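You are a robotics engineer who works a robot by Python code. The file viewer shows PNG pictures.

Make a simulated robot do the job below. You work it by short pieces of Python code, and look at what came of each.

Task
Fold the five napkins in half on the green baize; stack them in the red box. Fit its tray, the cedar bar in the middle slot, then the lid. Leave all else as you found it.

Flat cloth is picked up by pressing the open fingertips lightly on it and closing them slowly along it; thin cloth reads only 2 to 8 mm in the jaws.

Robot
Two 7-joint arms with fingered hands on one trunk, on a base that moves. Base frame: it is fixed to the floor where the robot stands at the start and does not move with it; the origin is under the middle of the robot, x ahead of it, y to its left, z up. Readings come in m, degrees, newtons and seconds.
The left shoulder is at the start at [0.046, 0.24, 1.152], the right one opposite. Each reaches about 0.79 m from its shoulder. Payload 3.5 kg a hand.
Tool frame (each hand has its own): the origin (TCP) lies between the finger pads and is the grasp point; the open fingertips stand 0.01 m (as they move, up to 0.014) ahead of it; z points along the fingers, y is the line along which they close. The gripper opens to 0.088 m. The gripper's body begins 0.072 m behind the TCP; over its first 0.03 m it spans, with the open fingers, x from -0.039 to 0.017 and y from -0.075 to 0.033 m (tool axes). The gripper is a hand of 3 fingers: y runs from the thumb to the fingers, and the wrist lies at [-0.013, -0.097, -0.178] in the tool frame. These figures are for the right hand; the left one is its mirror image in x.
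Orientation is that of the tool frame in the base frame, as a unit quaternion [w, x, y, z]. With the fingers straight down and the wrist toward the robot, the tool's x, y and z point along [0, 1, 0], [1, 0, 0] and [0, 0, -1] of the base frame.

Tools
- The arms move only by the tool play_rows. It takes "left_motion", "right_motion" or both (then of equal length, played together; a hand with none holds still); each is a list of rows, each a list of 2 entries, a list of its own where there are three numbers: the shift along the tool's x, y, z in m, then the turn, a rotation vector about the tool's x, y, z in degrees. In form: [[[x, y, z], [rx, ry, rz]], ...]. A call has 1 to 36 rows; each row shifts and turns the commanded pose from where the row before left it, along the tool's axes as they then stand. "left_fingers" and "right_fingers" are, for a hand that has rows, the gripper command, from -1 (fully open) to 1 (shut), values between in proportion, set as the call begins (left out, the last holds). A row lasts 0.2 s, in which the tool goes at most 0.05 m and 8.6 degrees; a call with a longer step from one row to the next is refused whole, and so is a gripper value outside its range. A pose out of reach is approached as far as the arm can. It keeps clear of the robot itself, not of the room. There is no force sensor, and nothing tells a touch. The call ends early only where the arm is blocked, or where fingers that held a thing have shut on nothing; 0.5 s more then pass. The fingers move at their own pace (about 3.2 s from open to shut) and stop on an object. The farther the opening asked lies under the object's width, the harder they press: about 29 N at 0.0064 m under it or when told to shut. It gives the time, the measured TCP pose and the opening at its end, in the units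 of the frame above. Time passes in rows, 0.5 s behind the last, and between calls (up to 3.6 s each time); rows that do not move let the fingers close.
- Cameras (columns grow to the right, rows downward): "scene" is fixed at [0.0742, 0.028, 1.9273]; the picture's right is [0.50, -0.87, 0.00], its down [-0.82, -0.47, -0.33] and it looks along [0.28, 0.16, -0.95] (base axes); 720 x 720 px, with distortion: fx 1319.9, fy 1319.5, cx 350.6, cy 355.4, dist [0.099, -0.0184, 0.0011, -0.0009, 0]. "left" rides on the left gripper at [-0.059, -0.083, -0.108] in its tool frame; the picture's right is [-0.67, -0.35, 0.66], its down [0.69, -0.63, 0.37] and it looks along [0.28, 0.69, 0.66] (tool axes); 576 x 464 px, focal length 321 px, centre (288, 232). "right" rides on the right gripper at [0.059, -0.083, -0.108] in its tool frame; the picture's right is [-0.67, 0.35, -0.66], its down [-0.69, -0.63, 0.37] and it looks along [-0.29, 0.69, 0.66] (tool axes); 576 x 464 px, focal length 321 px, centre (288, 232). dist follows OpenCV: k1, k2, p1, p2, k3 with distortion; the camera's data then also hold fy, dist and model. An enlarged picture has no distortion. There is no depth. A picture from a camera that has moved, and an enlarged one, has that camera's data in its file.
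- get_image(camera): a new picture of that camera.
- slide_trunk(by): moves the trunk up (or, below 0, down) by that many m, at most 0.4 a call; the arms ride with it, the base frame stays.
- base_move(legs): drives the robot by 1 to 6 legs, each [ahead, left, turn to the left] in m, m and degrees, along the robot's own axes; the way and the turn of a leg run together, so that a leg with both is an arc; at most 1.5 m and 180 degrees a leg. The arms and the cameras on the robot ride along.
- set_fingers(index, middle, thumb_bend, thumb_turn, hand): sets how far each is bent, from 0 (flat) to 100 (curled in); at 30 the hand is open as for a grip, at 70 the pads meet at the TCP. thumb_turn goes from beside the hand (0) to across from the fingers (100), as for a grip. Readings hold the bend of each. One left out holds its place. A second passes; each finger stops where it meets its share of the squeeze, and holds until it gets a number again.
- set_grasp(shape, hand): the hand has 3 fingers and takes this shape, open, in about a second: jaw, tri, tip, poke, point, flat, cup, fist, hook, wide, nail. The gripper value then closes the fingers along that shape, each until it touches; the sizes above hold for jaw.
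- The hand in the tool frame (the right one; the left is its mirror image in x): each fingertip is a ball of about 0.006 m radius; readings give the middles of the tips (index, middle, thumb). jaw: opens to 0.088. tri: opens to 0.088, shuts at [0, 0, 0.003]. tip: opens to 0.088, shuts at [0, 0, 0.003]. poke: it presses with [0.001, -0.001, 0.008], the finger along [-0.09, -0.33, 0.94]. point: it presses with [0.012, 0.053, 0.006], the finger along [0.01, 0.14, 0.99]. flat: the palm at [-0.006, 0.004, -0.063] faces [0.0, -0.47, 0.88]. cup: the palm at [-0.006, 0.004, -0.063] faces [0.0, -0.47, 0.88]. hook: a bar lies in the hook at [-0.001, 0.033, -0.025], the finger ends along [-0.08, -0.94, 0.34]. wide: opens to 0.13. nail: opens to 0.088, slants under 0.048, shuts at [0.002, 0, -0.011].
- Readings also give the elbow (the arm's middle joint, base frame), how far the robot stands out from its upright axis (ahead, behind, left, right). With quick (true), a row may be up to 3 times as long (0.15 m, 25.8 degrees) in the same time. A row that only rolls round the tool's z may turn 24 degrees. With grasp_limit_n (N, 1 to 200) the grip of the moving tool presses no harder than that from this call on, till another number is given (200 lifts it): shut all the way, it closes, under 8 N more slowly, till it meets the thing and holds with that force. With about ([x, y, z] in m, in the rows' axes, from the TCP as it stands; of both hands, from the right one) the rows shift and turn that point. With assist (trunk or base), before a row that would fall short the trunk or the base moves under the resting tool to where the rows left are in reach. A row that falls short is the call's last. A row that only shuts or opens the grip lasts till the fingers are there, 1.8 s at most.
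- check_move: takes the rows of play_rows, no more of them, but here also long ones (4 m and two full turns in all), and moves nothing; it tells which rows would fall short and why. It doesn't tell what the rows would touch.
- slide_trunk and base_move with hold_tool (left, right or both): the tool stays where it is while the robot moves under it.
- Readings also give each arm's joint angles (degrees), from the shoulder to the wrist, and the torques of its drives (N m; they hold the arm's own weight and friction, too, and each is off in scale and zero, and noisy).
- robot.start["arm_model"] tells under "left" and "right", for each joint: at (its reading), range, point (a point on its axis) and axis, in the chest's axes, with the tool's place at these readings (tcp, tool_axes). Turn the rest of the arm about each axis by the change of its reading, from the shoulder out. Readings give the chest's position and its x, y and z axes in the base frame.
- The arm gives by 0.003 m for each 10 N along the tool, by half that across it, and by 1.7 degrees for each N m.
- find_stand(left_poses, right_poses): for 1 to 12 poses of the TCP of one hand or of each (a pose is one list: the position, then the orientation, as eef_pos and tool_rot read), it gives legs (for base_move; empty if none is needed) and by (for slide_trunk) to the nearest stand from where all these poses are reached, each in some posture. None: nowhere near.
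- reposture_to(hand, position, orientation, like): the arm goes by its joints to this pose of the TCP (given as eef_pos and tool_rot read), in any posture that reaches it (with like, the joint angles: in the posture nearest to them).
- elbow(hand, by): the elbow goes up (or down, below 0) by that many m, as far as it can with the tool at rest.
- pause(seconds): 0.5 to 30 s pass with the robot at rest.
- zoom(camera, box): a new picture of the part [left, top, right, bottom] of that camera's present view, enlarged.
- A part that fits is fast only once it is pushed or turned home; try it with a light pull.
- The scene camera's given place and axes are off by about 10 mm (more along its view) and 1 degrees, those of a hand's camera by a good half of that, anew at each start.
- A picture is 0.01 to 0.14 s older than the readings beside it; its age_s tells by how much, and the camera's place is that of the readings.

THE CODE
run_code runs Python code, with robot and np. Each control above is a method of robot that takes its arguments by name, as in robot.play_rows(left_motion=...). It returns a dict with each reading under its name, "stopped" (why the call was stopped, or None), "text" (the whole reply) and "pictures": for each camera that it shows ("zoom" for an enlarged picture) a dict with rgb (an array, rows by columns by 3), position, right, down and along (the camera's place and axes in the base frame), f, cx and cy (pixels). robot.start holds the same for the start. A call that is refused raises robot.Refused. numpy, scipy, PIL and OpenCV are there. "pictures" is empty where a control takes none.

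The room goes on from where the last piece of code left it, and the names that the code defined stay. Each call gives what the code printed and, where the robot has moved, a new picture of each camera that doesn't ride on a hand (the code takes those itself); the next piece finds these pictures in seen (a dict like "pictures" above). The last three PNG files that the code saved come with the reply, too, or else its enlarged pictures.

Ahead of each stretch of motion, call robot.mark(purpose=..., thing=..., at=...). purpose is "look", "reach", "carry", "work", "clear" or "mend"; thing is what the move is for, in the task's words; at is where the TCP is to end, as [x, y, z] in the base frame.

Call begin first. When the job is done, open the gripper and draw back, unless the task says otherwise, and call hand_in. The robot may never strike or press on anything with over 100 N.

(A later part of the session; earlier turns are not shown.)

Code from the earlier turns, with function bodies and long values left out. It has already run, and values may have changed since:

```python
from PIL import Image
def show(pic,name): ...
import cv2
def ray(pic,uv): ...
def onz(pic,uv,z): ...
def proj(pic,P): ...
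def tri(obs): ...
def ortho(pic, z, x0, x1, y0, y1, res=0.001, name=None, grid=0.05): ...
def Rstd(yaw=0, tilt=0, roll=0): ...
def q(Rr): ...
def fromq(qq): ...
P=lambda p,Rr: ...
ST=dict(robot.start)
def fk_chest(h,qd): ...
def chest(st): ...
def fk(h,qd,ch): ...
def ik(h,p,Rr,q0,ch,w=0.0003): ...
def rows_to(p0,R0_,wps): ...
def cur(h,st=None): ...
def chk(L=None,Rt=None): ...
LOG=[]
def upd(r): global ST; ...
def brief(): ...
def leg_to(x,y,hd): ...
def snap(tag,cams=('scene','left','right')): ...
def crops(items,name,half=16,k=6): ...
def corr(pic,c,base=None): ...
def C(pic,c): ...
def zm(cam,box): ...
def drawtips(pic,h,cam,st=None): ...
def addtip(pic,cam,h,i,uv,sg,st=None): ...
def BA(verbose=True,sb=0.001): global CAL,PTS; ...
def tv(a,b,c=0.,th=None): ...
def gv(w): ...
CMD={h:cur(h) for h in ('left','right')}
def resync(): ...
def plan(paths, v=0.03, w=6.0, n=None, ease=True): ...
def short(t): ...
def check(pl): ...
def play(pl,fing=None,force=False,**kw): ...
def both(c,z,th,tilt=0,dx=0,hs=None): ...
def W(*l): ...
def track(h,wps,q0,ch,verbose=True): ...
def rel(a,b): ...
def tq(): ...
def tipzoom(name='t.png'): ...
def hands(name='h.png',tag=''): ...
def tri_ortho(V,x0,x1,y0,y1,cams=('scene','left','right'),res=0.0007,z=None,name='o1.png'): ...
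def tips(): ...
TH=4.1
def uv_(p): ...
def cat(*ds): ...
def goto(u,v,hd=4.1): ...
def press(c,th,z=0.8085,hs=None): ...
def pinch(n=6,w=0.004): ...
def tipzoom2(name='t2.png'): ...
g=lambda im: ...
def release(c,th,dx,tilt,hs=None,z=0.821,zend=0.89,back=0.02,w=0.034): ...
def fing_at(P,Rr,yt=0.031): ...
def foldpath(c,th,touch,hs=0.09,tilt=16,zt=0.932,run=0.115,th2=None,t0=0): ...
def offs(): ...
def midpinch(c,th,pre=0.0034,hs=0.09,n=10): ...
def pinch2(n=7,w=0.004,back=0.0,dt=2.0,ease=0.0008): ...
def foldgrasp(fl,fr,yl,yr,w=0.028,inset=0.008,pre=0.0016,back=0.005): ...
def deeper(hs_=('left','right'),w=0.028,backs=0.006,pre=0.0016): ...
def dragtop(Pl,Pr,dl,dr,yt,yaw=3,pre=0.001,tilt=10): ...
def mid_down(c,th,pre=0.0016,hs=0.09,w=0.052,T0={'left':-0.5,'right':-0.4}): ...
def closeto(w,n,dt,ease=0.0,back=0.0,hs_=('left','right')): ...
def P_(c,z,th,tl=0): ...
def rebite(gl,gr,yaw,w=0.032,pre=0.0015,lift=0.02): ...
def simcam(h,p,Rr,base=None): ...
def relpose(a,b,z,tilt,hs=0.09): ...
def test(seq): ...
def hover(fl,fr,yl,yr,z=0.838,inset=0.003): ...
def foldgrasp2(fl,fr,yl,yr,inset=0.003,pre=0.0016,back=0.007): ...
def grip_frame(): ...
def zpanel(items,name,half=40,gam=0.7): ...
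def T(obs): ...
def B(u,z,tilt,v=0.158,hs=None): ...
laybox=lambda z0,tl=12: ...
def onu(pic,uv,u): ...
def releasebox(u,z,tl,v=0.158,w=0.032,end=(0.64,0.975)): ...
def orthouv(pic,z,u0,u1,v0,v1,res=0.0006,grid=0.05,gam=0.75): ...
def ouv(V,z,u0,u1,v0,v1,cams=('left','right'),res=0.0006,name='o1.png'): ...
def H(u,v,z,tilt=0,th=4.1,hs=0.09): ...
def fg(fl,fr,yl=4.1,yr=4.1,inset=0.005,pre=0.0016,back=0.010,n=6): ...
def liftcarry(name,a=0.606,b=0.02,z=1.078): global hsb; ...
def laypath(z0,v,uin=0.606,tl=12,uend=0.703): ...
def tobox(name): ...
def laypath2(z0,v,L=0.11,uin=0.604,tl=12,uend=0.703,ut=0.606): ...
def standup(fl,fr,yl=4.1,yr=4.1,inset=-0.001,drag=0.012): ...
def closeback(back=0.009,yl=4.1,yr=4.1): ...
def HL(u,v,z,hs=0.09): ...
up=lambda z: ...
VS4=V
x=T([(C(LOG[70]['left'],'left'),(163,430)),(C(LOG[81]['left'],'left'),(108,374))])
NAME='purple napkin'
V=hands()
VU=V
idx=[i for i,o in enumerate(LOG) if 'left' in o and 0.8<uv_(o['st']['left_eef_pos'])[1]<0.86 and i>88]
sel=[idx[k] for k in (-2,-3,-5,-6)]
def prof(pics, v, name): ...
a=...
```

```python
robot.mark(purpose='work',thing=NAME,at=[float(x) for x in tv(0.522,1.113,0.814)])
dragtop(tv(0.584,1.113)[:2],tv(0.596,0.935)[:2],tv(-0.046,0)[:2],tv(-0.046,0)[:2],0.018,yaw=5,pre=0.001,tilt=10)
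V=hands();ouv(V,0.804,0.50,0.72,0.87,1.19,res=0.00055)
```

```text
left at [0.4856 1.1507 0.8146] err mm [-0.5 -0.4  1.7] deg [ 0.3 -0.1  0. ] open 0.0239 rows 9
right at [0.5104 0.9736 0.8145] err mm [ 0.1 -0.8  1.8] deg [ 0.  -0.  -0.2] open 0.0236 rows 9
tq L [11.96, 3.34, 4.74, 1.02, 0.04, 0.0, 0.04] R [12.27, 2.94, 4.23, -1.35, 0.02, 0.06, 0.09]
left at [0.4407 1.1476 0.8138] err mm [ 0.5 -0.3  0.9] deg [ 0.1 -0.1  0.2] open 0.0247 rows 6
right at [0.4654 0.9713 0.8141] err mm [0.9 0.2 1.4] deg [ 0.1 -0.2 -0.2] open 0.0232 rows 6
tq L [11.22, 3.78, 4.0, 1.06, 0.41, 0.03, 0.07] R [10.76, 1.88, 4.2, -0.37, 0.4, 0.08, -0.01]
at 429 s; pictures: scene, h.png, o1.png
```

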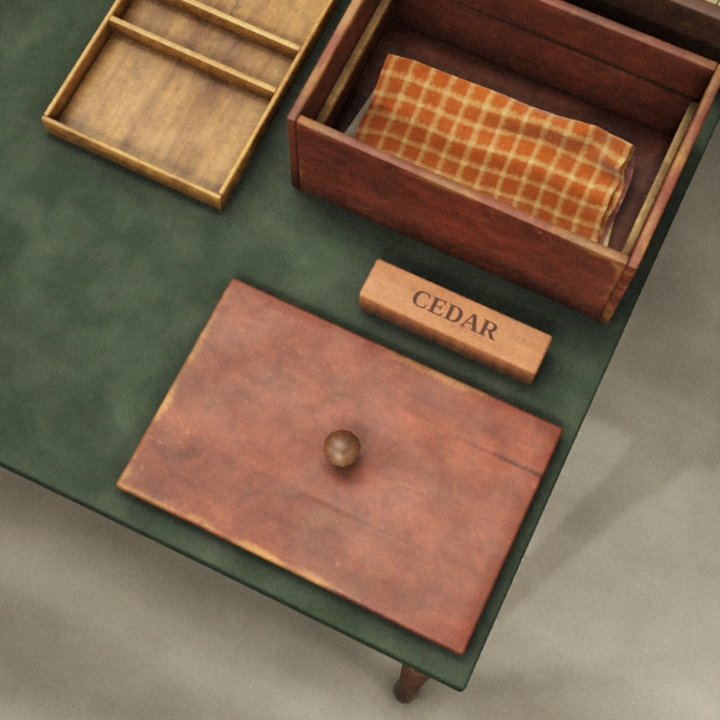

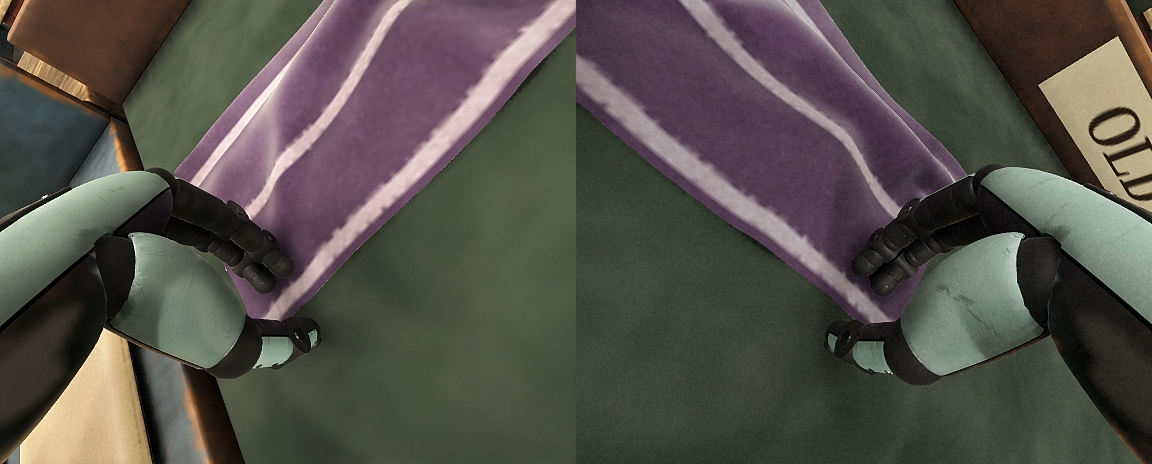

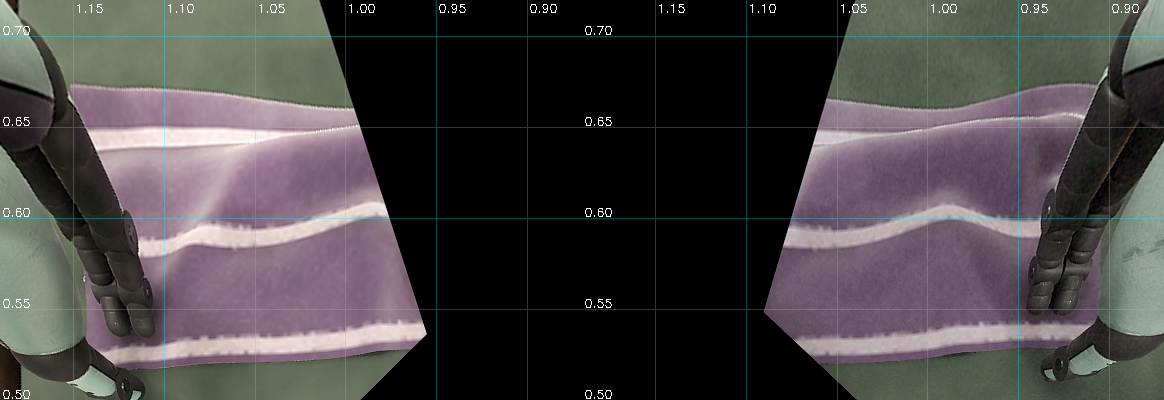

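```python
robot.mark(purpose='reach',thing=NAME,at=[float(x) for x in tv(0.632,1.113,0.86)])
U0={h:(CMD[h][0]+[0,0,0.018],CMD[h][1]) for h in CMD}
play(plan(W(U0,H(0.575,1.024,0.856,4,th=5),H(0.634,1.024,0.862,0,th=5)),v=0.022,w=4),fing=gv(0.032));tips()
V=hands();ouv(V,0.804,0.53,0.73,0.87,1.19,res=0.00055);VU2=V
Zy=zpanel([('left',(370,290)),('right',(210,290))],'z1.png',half=80,gam=0.7)
a=[prof([C(VU2['left'],'left'),C(LOG[-2]['left'],'left')],v,'v=%.3f'%v) for v in (1.113,1.08)]+[prof([C(VU2['right'],'right'),C(LOG[-2]['right'],'right')],v,'v=%.3f'%v) for v in (0.96,0.937)]
Image.fromarray(np.vstack([np.hstack(a[:2]),np.hstack(a[2:])])).save('z2.png')
```

```text
left at [0.5516 1.1559 0.862 ] err mm [ 0.3 -0.5  0. ] deg [0.  0.  0.1] open 0.0327 rows 8
right at [0.5673 0.9761 0.8622] err mm [ 0.3 -1.   0.2] deg [ 0.1  0.1 -0.2] open 0.0312 rows 8
L [[-0.0048, 0.0218, 0.0034], [0.0097, 0.0219, 0.0032], [-0.0001, -0.0229, 0.002]] [55.0, 55.0, 55.0, 100.0] 
R [[0.0047, 0.0221, 0.0029], [-0.0089, 0.0215, 0.0025], [-0.0005, -0.0228, 0.0028]] [56.0, 55.0, 56.0, 100.0]
at 431 s; pictures: scene, o1.png, z1.png, z2.png
```

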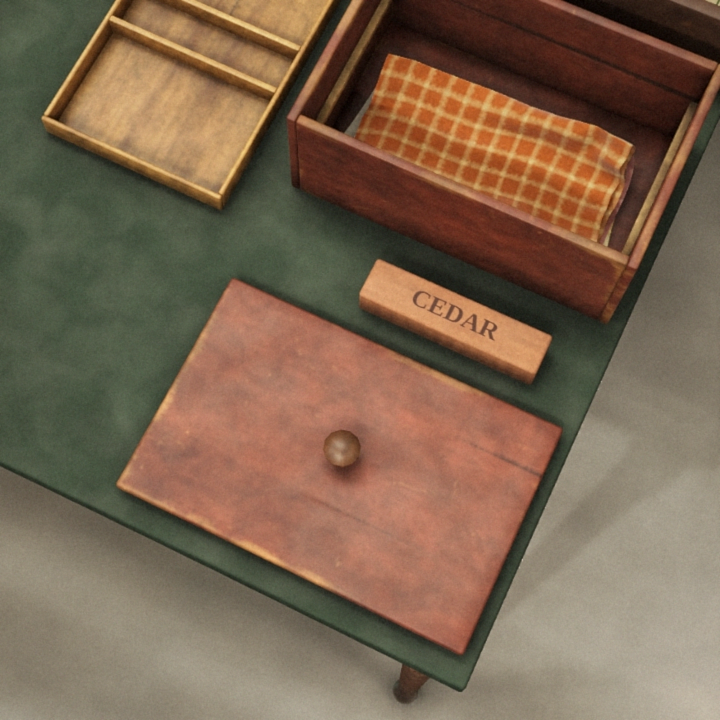

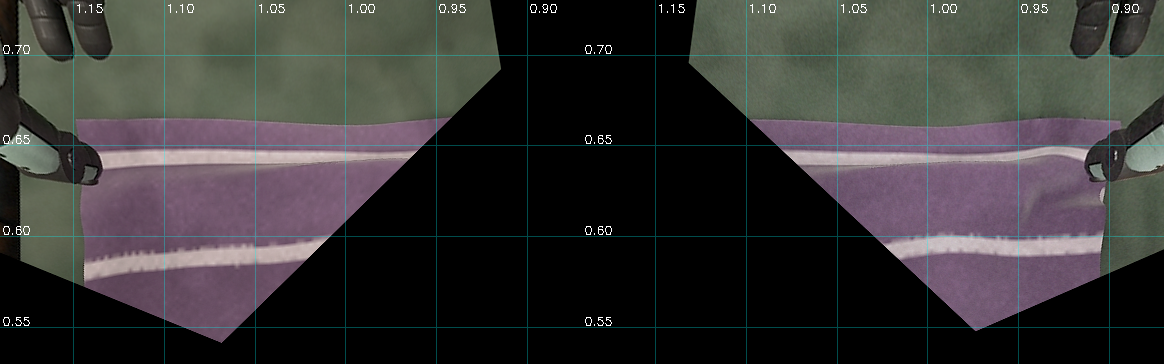

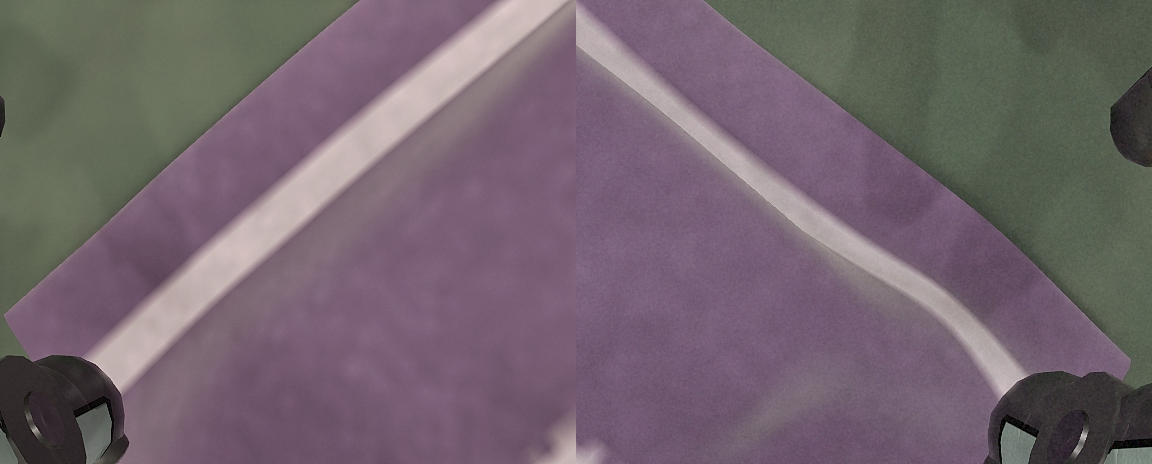

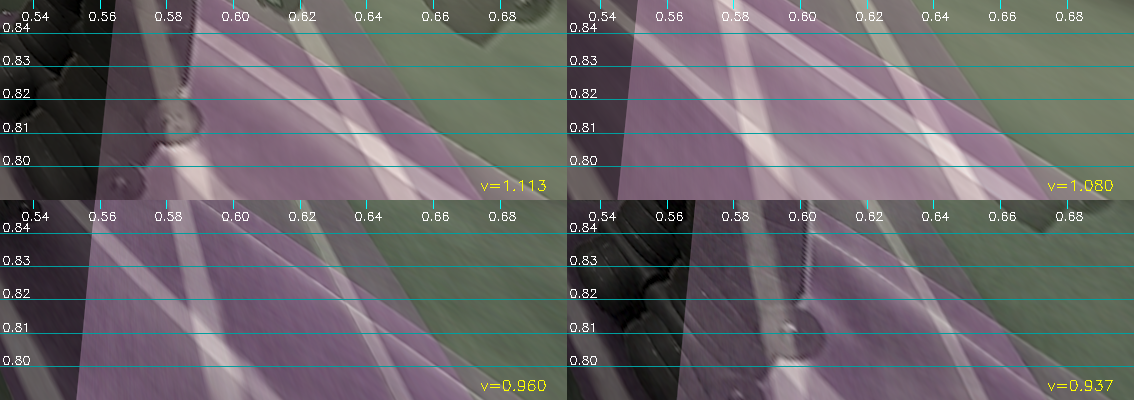

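```python
robot.mark(purpose='reach',thing=NAME,at=[float(x) for x in tv(0.638,1.113,0.811)])
o=offs()
G={'left':(tv(0.637,1.113,0.8093)-o['left'],Rstd(4.1,-0.8)),'right':(tv(0.638,0.935,0.8093)-o['right'],Rstd(4.1,-0.6))}
U={h:(G[h][0]+[0,0,0.022],G[h][1]) for h in G}
play(plan(W(U,G),v=0.014,w=4));tq();tipzoom2('t0.png')
pinch2(n=8,w=0.002,back=0.0);tipzoom2();V=hands()
```

```text
left at [0.5549 1.1557 0.8115] err mm [-0.6 -0.5  2.2] deg [-0.  -0.   0.1] open 0.0331 rows 5
right at [0.5686 0.9786 0.8112] err mm [-0.6 -0.6  2.1] deg [-0.2  0.1 -0.2] open 0.0315 rows 5
tq L [12.44, 2.88, 3.73, 0.88, 0.15, -0.01, 0.01] R [11.88, 2.59, 3.48, -1.52, 0.11, 0.1, 0.09]
left at [0.5553 1.1556 0.8115] err mm [-0.2 -0.6  1.4] deg [ 0.3 -0.   0. ] open 0.0004 rows 8
right at [0.5689 0.979  0.812 ] err mm [-0.3 -0.2  2.1] deg [ 0.1  0.3 -0.2] open 0.0 rows 8
L [[-0.0056, 0.0052, 0.0028], [0.0094, 0.0034, 0.002], [-0.0007, -0.0074, 0.002]] [70.0, 71.0, 68.0, 100.0] 
R [[0.0056, 0.004, 0.0045], [-0.0088, 0.0055, 0.0038], [-0.0004, -0.009, 0.0035]] [69.0, 70.0, 69.0, 100.0]
at 436 s; pictures: scene, t0.png, t2.png, h.png
```

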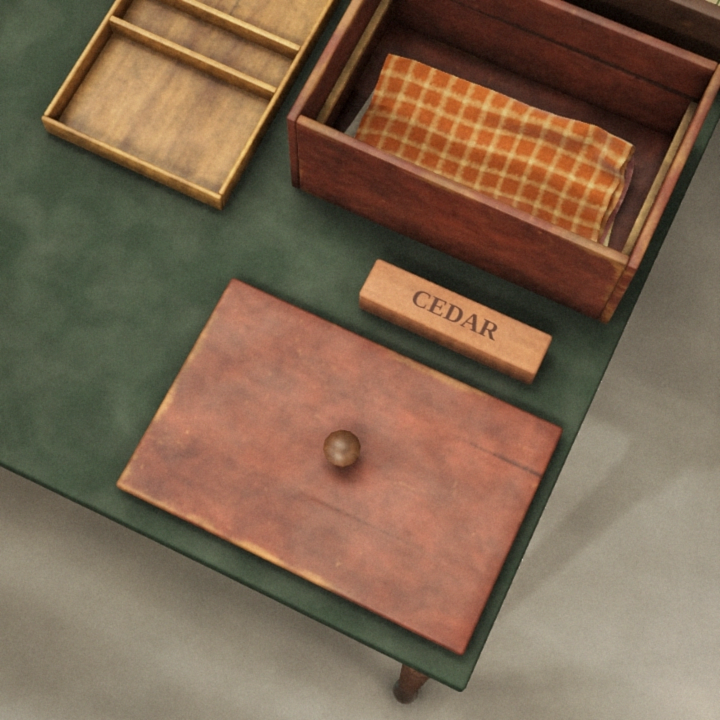

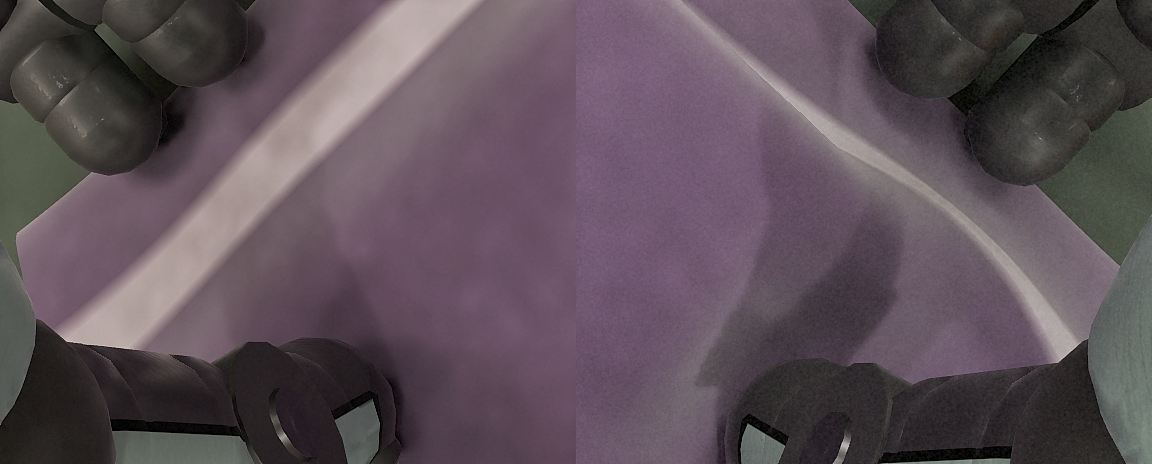

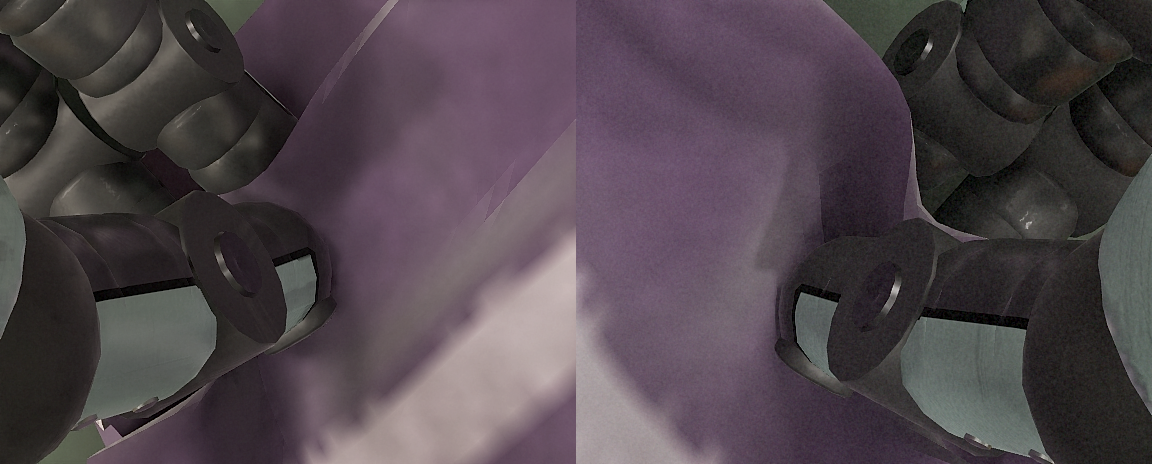

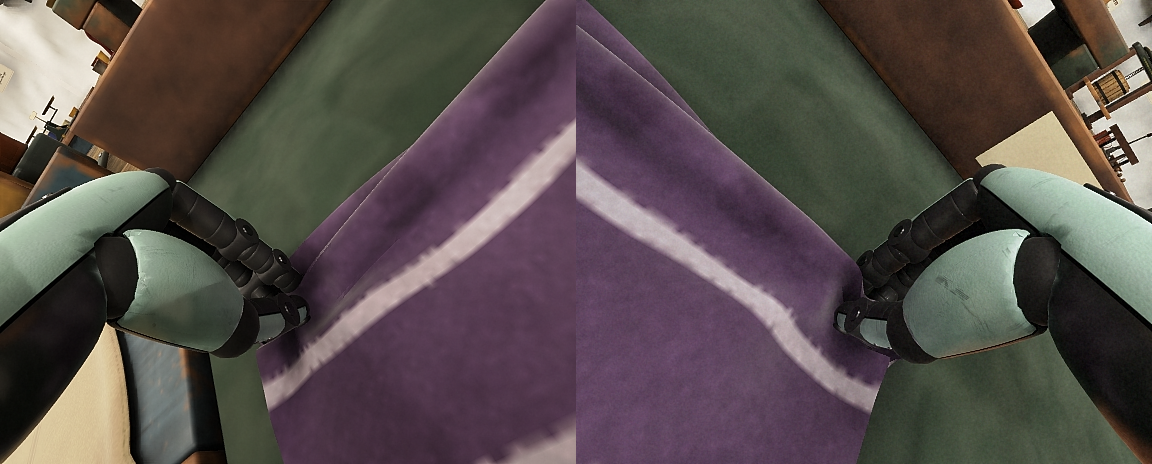

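```python
z=zm('left',[250,230,370,350]);Image.fromarray(np.clip(255*(cv2.resize(z['rgb'],None,fx=2,fy=2,interpolation=cv2.INTER_CUBIC)/255.)**0.5,0,255).astype(np.uint8)).save('z1.png')
ouv(V,0.806,0.56,0.70,0.87,1.19,res=0.00055)
```

```text
at 436 s; pictures: z1.png, o1.png
```

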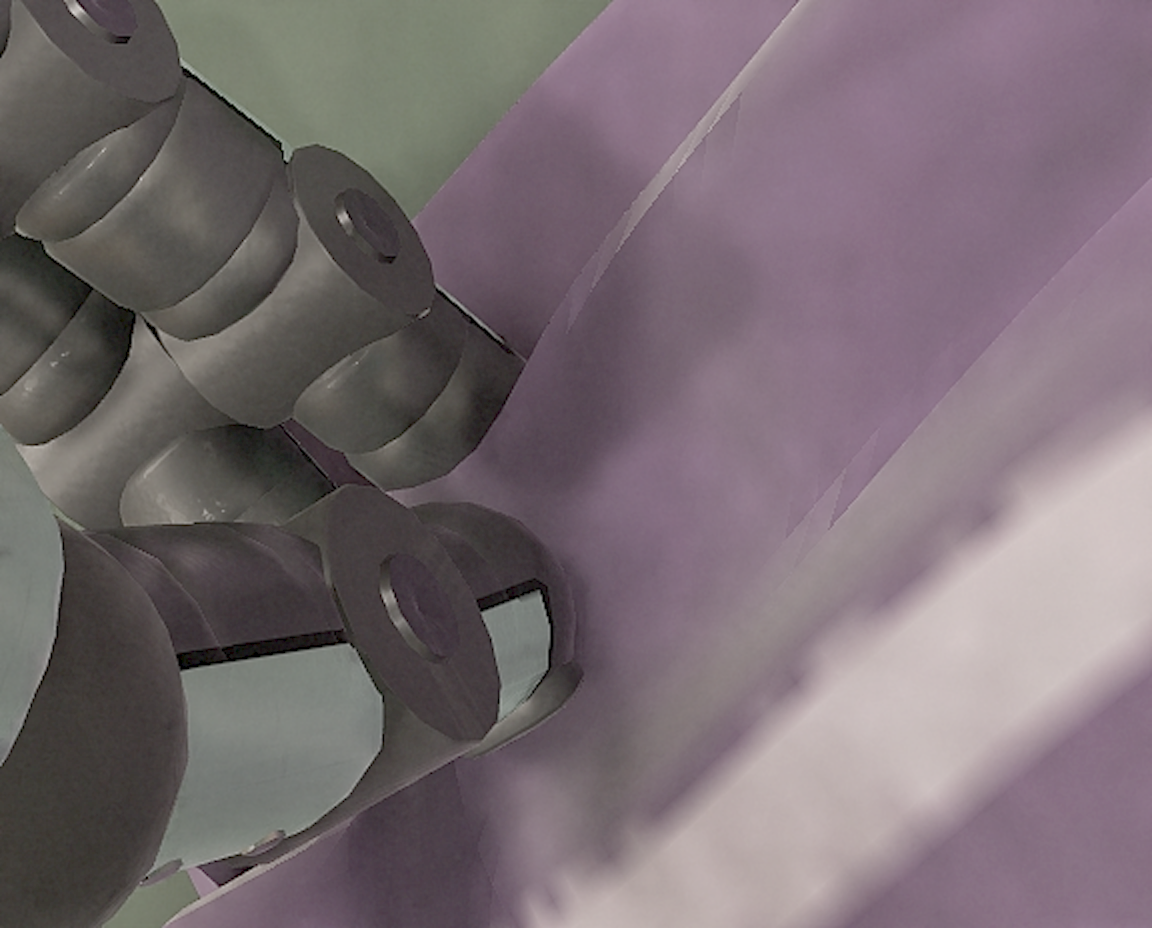

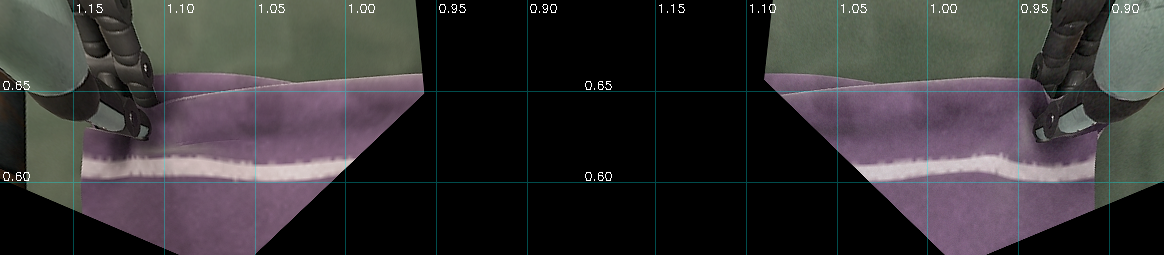

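```python
robot.mark(purpose='mend',thing=NAME,at=[float(x) for x in tv(0.637,1.111,0.811)])
h='left';p0=CMD[h][0].copy();Rr=Rstd(4.1,-0.8)
play({h:[(p0+[0,0,0.010],CMD[h][1])]})
play({h:[(p0+[0,0,dz],Rr) for dz in (0.014,0.018,0.02,0.02,0.016)]},fing=gv(0.028));tips()
z=zm('left',[250,230,370,350]);V=hands();Image.fromarray(np.clip(255*(z['rgb']/255.)**0.5,0,255).astype(np.uint8)).save('z1.png')
ouv(V,0.808,0.56,0.70,0.87,1.19,res=0.00055)
```

```text
left at [0.5565 1.1557 0.8202] err mm [ 1.  -0.5  0.1] deg [ 0.3 -0.   0. ] open 0.0 rows 1
left at [0.5566 1.156  0.8263] err mm [ 1.1 -0.2  0.2] deg [-0.  -0.3  0. ] open 0.027 rows 5
L [[-0.0055, 0.0201, 0.0042], [0.0087, 0.0203, 0.0034], [-0.0001, -0.0193, 0.002]] [57.0, 57.0, 57.0, 100.0] 
R [[0.0056, 0.004, 0.0045], [-0.009, 0.004, 0.0042], [-0.0004, -0.009, 0.0035]] [69.0, 70.0, 69.0, 100.0]
at 439 s; pictures: scene, h.png, z1.png, o1.png
```

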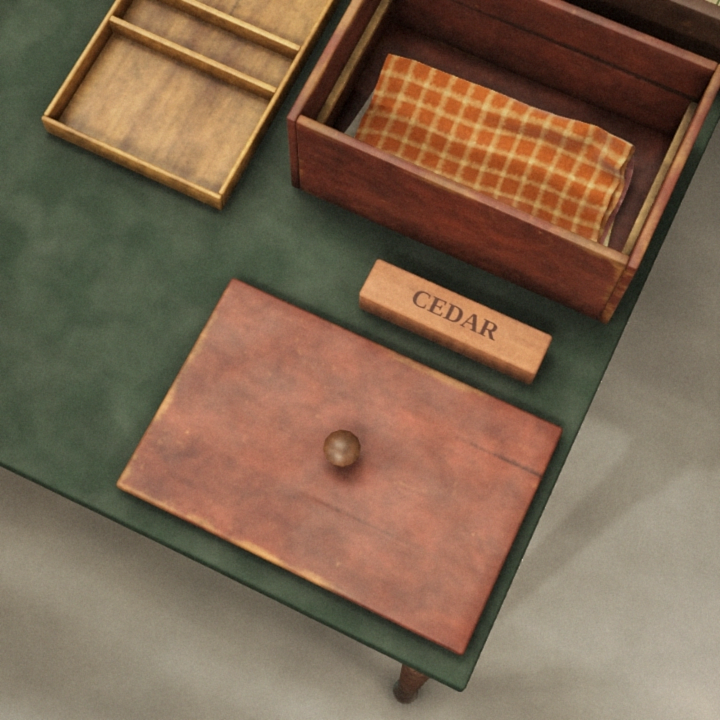

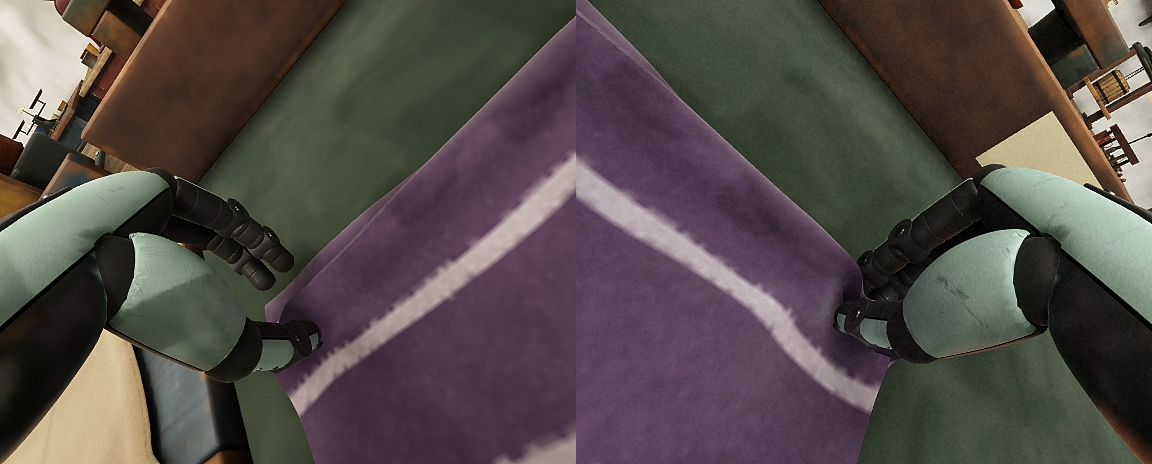

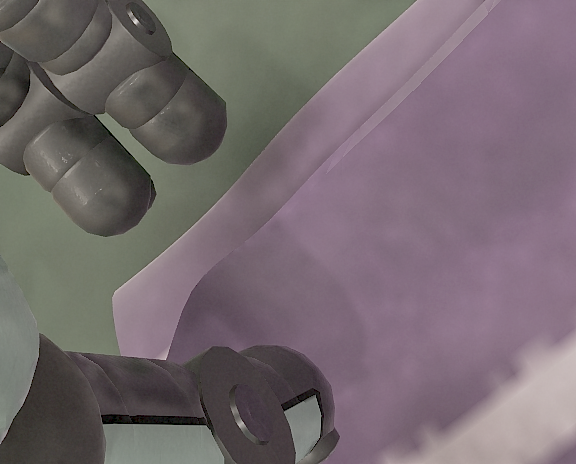

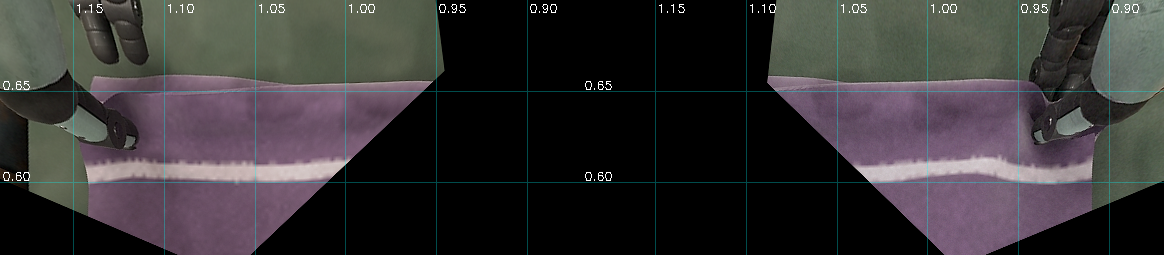

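```python
robot.mark(purpose='reach',thing=NAME,at=[float(x) for x in tv(0.638,1.111,0.811)])
h='left';o=offs()[h];G=tv(0.6385,1.111,0.8095)-o
play(plan({h:[(G,Rstd(4.1,-0.8))]},v=0.007));z0_=zm('left',[250,230,370,350])
closeto(0.002,7,1.5,ease=0.0007,hs_=('left',))
z=zm('left',[250,230,370,350]);Image.fromarray(np.clip(255*(np.hstack([z0_['rgb'],z['rgb']])/255.)**0.5,0,255).astype(np.uint8)).save('z1.png');V=hands()
```

```text
left at [0.5562 1.1539 0.8115] err mm [-0.1 -0.1  2.2] deg [-0.  -0.3  0. ] open 0.0274 rows 3
left at [0.5562 1.1529 0.8118] err mm [-0.1 -1.1  1.8] deg [-0.   0.1 -0.2] open 0.0027 rows 7
L [[-0.0042, 0.003, 0.0028], [0.0089, 0.0047, 0.0017], [0.0001, -0.0074, 0.0008]] [71.0, 71.0, 66.0, 100.0] 
R [[0.0056, 0.004, 0.0045], [-0.009, 0.004, 0.0042], [-0.0004, -0.009, 0.0035]] [69.0, 70.0, 69.0, 100.0]
at 441 s; pictures: scene, z1.png, h.png
```

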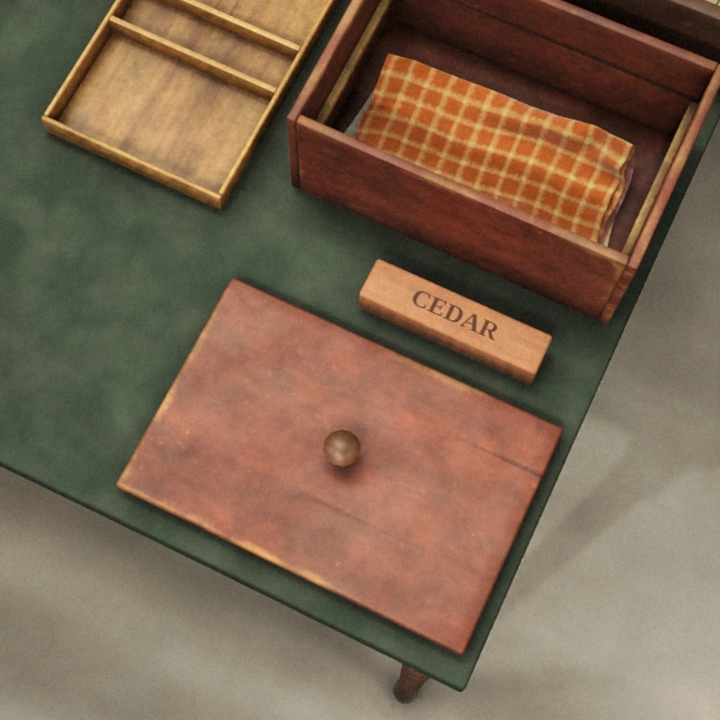

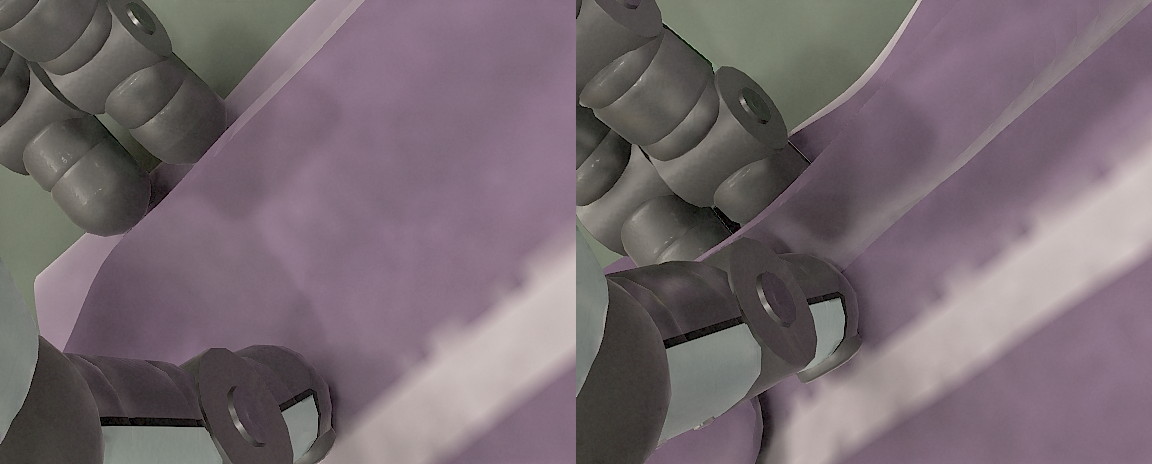

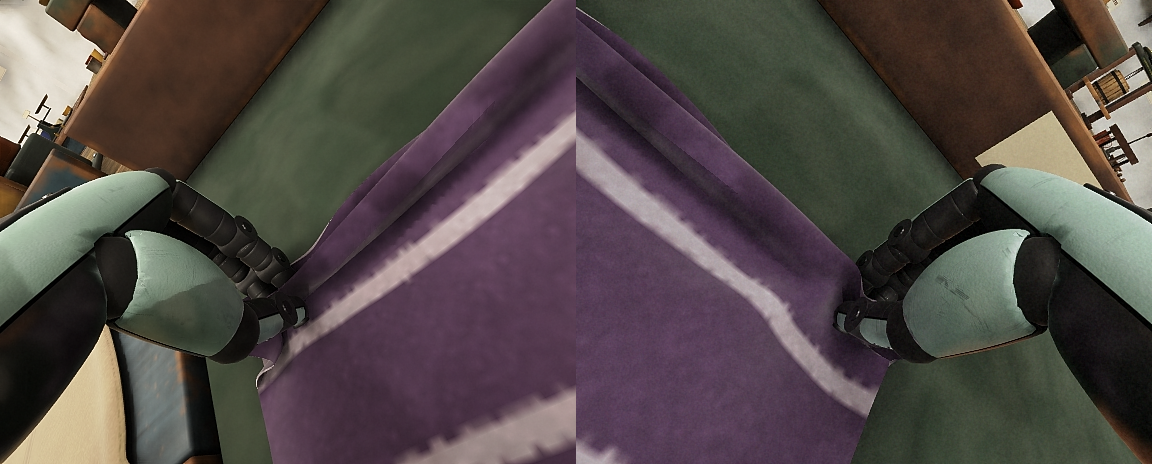

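```python
c,hsg,thg=grip_frame();print(uv_(c),hsg,thg)
robot.mark(purpose='carry',thing=NAME,at=[float(x) for x in tv(0.615,1.11,0.885)])
play(plan(W(both(c,0.835,thg,1,-0.004,hsg),both(c,0.885,thg,4,-0.022,hsg+0.0005)),v=0.018,w=4));tips()
V=hands();tipzoom2();ouv(V,0.806,0.52,0.68,0.87,1.19,res=0.00055)
```

```text
[0.6376 1.0236] 0.0876348558788625 4.214193901023896
left at [0.5352 1.153  0.8847] err mm [ 0.8  0.1 -0.3] deg [-0.   0.2  0.1] open 0.0 rows 6
right at [0.5475 0.9766 0.8852] err mm [ 0.2 -0.5  0.2] deg [-0.   0.1 -0.2] open 0.0 rows 6
L [[-0.0042, 0.003, 0.0028], [0.0094, 0.0051, 0.0037], [-0.0001, -0.009, 0.0025]] [70.0, 70.0, 69.0, 100.0] 
R [[0.0056, 0.004, 0.0045], [-0.009, 0.004, 0.0042], [-0.0004, -0.009, 0.0035]] [69.0, 70.0, 69.0, 100.0]
at 443 s; pictures: scene, h.png, t2.png, o1.png
```

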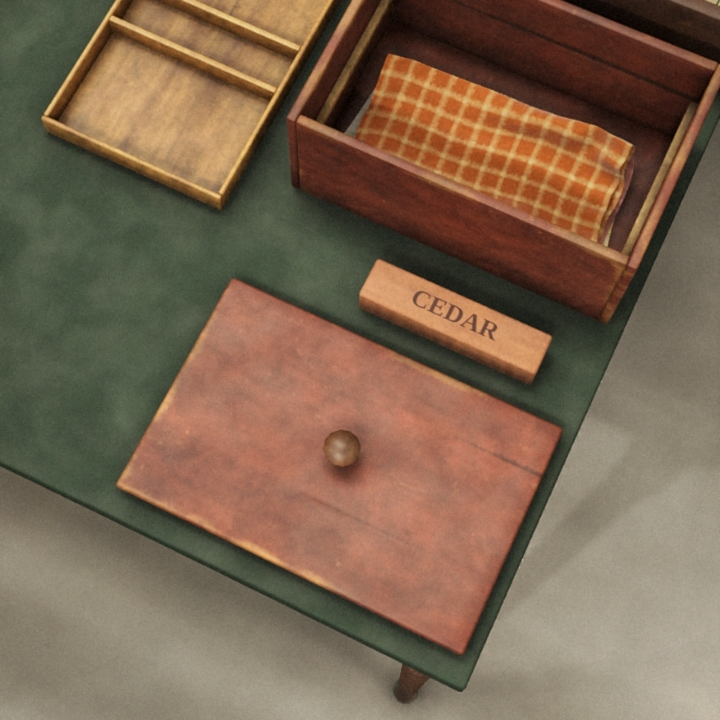

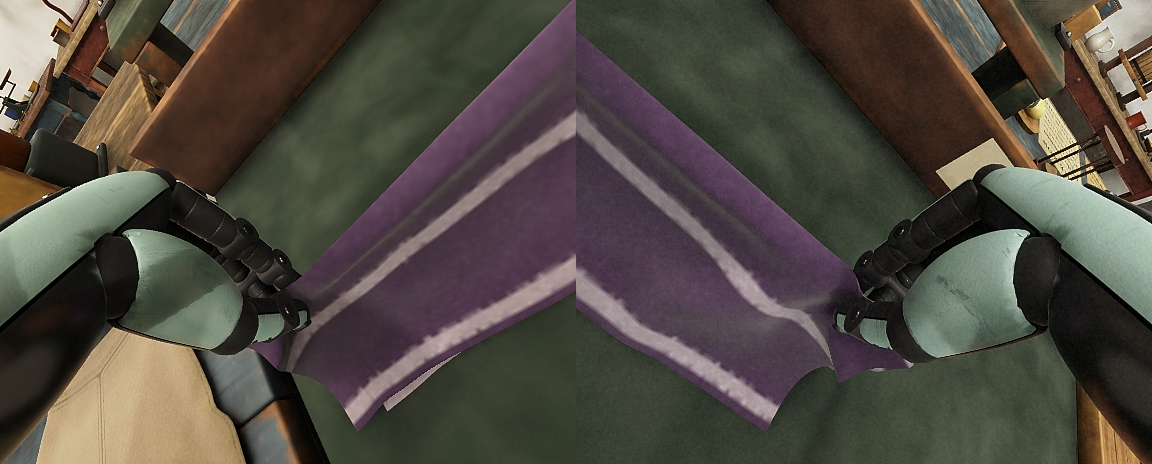

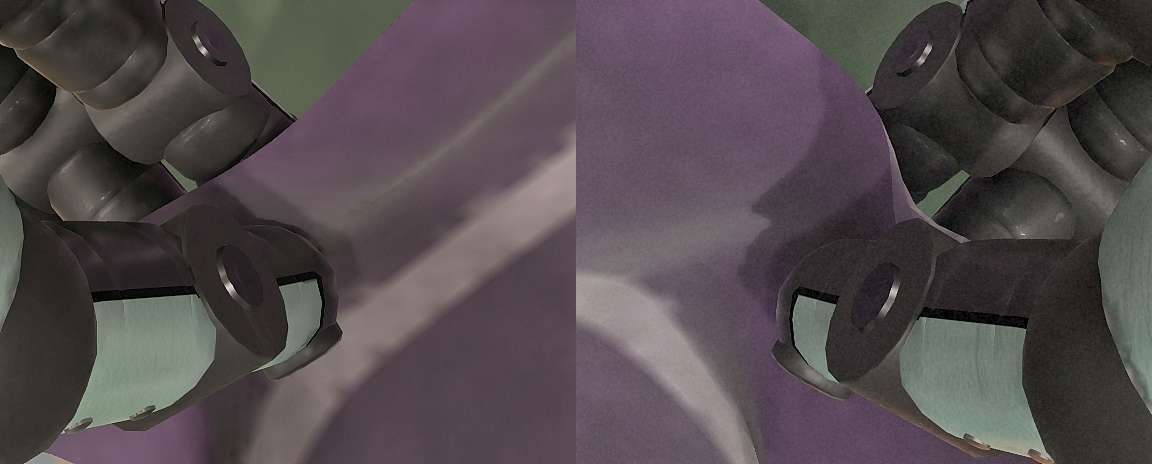

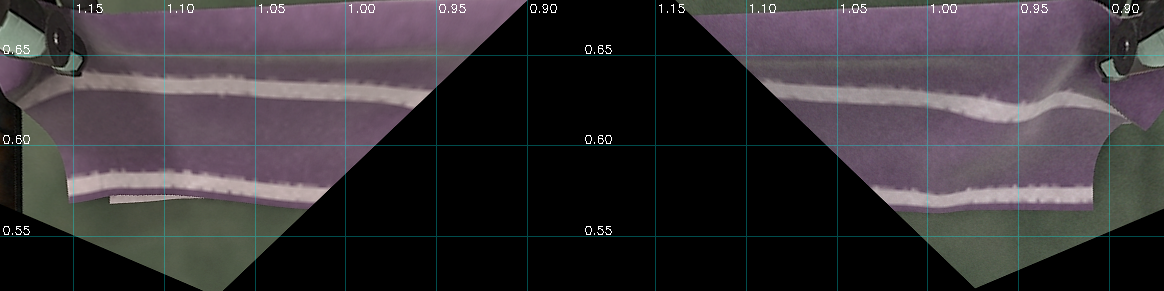

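```python
hsb=hsg+0.001;bh=ST['robot x, y, heading'][2]
carry=relpose(0.606,0.02,1.078,0,hsb);cc=(carry['left'][0]+carry['right'][0])/2
robot.mark(purpose='carry',thing=NAME,at=[float(x) for x in carry['left'][0]])
play(plan(W(both(c*0.5+cc*0.5,0.98,bh,2,-0.012,hsb),carry),v=0.024,w=4));tips()
V=hands('h0.png')
if ST['left_opening']<0.0015 and ST['right_opening']<0.0015: V,zs=tobox(NAME)
```

```text
left at [0.5194 1.1294 1.0777] err mm [ 1.  -1.3 -0.3] deg [0.3 0.  0.1] open 0.0 rows 10
right at [0.5325 0.9528 1.0783] err mm [ 0.5 -1.2  0.3] deg [-0.   0.2 -0.1] open 0.0 rows 10
L [[-0.0042, 0.003, 0.0028], [0.0094, 0.0051, 0.0037], [-0.0001, -0.009, 0.0025]] [70.0, 70.0, 69.0, 100.0] 
R [[0.0056, 0.004, 0.0045], [-0.009, 0.004, 0.0042], [-0.0004, -0.009, 0.0035]] [69.0, 70.0, 69.0, 100.0]
base [-0.0113, 0.1343, 4.0] [-0.0017  0.1348]
[0.6058 0.2429] [0.6056 0.0655] 1.0783
at 451 s; pictures: scene, h0.png, h.png, z1.png
```

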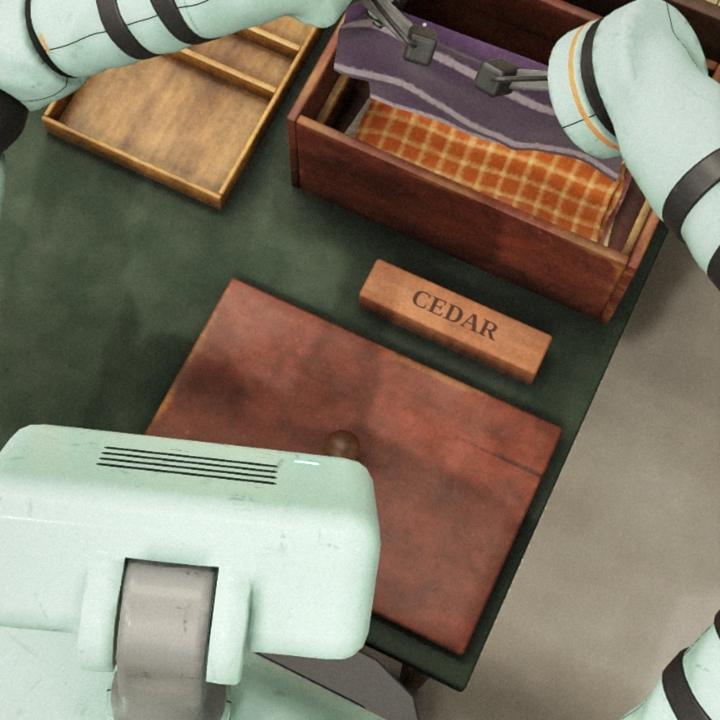

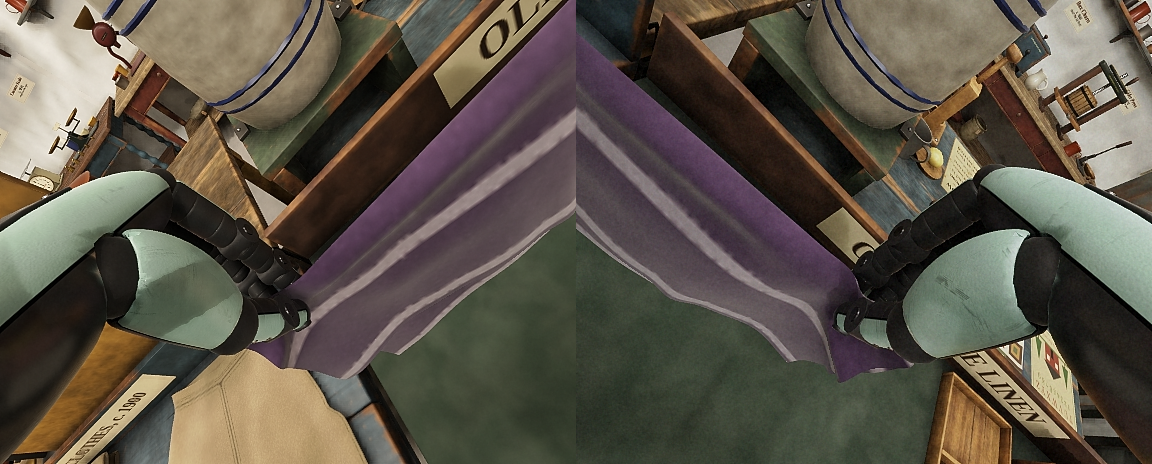

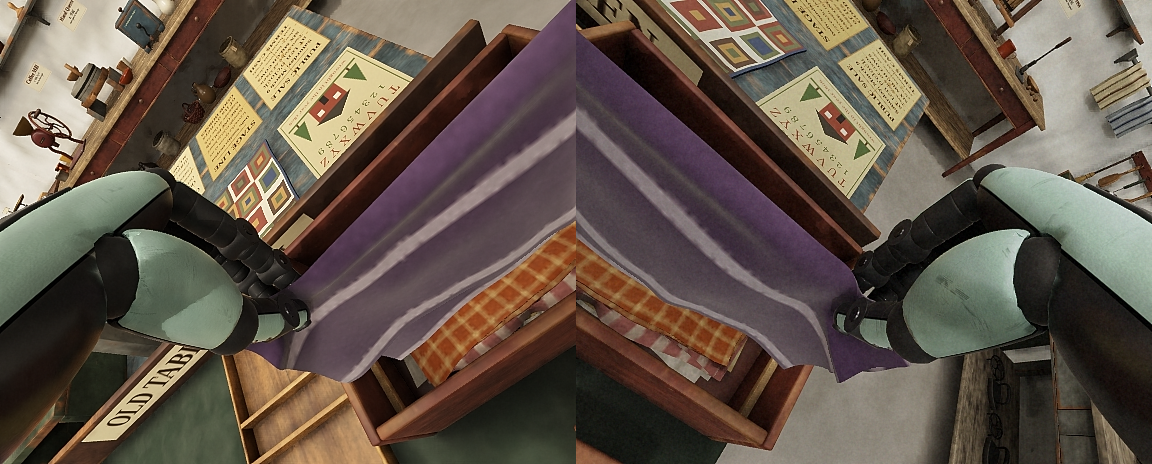

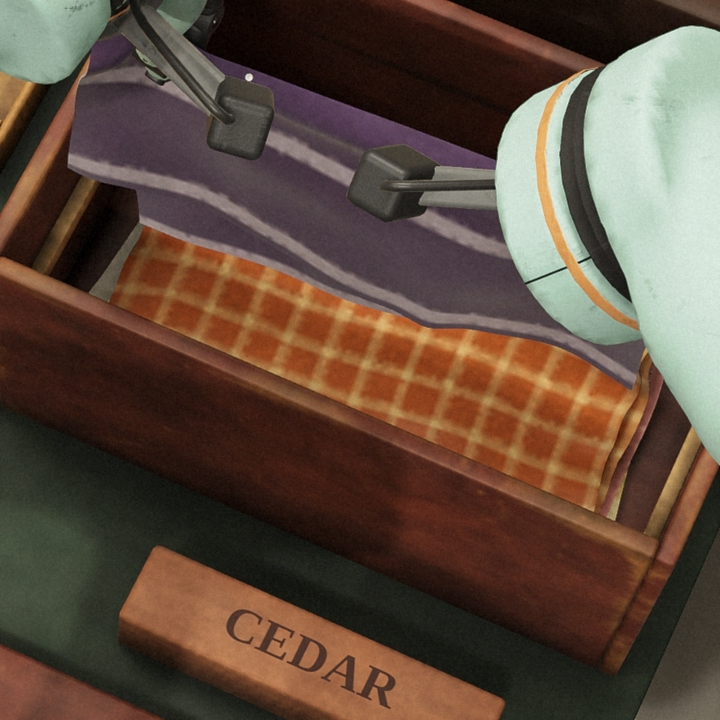

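```python
Sx=C(V['scene'],'scene');Lx=C(V['left'],'left');Rx=C(V['right'],'right')
print('top L');T([(Lx,(351,383)),(zs,(68,168))]);print('bottom L');T([(Lx,(400,360)),(zs,(141,223))]);print('top R');T([(Rx,(209,368)),(zs,(633,390))])
print('mid');T([(Rx,(95,304)),(zs,(425,328))])
Lx=C(VS4['left'],'left');Rx=C(VS4['right'],'right')
for u in (0.64,0.66,0.68,0.70,0.71):
    sc=[];zsr=np.arange(0.81,0.875,0.001)
    for z in zsr:
        a=orthouv(Lx,z,u-0.006,u+0.006,0.145,0.19,0.0005,grid=10)[4:,:,1].astype(float);b=orthouv(Rx,z,u-0.006,u+0.006,0.145,0.19,0.0005,grid=10)[4:,:,1].astype(float)
        sc.append(np.corrcoef(a.ravel(),b.ravel())[0,1])
    print(u,[(float(round(zsr[i],3)),float(round(sc[i],2))) for i in range(1,len(sc)-1) if sc[i]>sc[i-1] and sc[i]>sc[i+1]])
```

```text
top L
u,v,z [0.5931 0.2835 0.9814] [0.002, 0.002]
bottom L
u,v,z [0.5867 0.2474 0.977 ] [0.0012, 0.0012]
top R
u,v,z [0.5994 0.0428 0.9819] [0.0027, 0.0027]
mid
u,v,z [0.582  0.1237 0.9995] [0.0006, 0.0006]
0.64 [(0.822, 0.93), (0.856, 0.2), (0.859, 0.2)]
0.66 [(0.823, 0.93)]
0.68 [(0.824, 0.95), (0.849, 0.38), (0.871, 0.57)]
0.7 [(0.812, 0.59), (0.819, 0.59), (0.837, 0.93), (0.873, 0.77)]
0.71 [(0.821, 0.7), (0.843, 0.92), (0.855, 0.72), (0.873, 0.85)]
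at 451 s; pictures: none, as the robot has not moved
```

```python
robot.mark(purpose='carry',thing=NAME,at=[float(x) for x in tv(0.705,0.242,0.858)])
v=0.153
play(plan(W(B(0.606,1.04,0,v),B(0.602,0.99,0,v),B(0.591,0.944,1,v),B(0.600,0.922,3,v),B(0.648,0.889,7,v),B(0.684,0.869,11,v),B(0.704,0.858,13,v)),v=0.02,w=4));tips()
V=hands();ouv(V,0.83,0.55,0.78,-0.01,0.33)
```

```text
left at [0.6849 0.2939 0.8573] err mm [-0.   2.5 -0.7] deg [ 0.1  0.  -0. ] open 0.0 rows 17
right at [0.698  0.117  0.8575] err mm [ 0.4  2.5 -0.5] deg [-0.2 -0.   0.2] open 0.0 rows 17
L [[-0.0042, 0.003, 0.0028], [0.0094, 0.0051, 0.0037], [-0.0001, -0.009, 0.0025]] [70.0, 70.0, 70.0, 100.0] 
R [[0.0056, 0.004, 0.0045], [-0.009, 0.004, 0.0042], [-0.0004, -0.009, 0.0035]] [69.0, 70.0, 69.0, 100.0]
at 455 s; pictures: scene, h.png, o1.png
```

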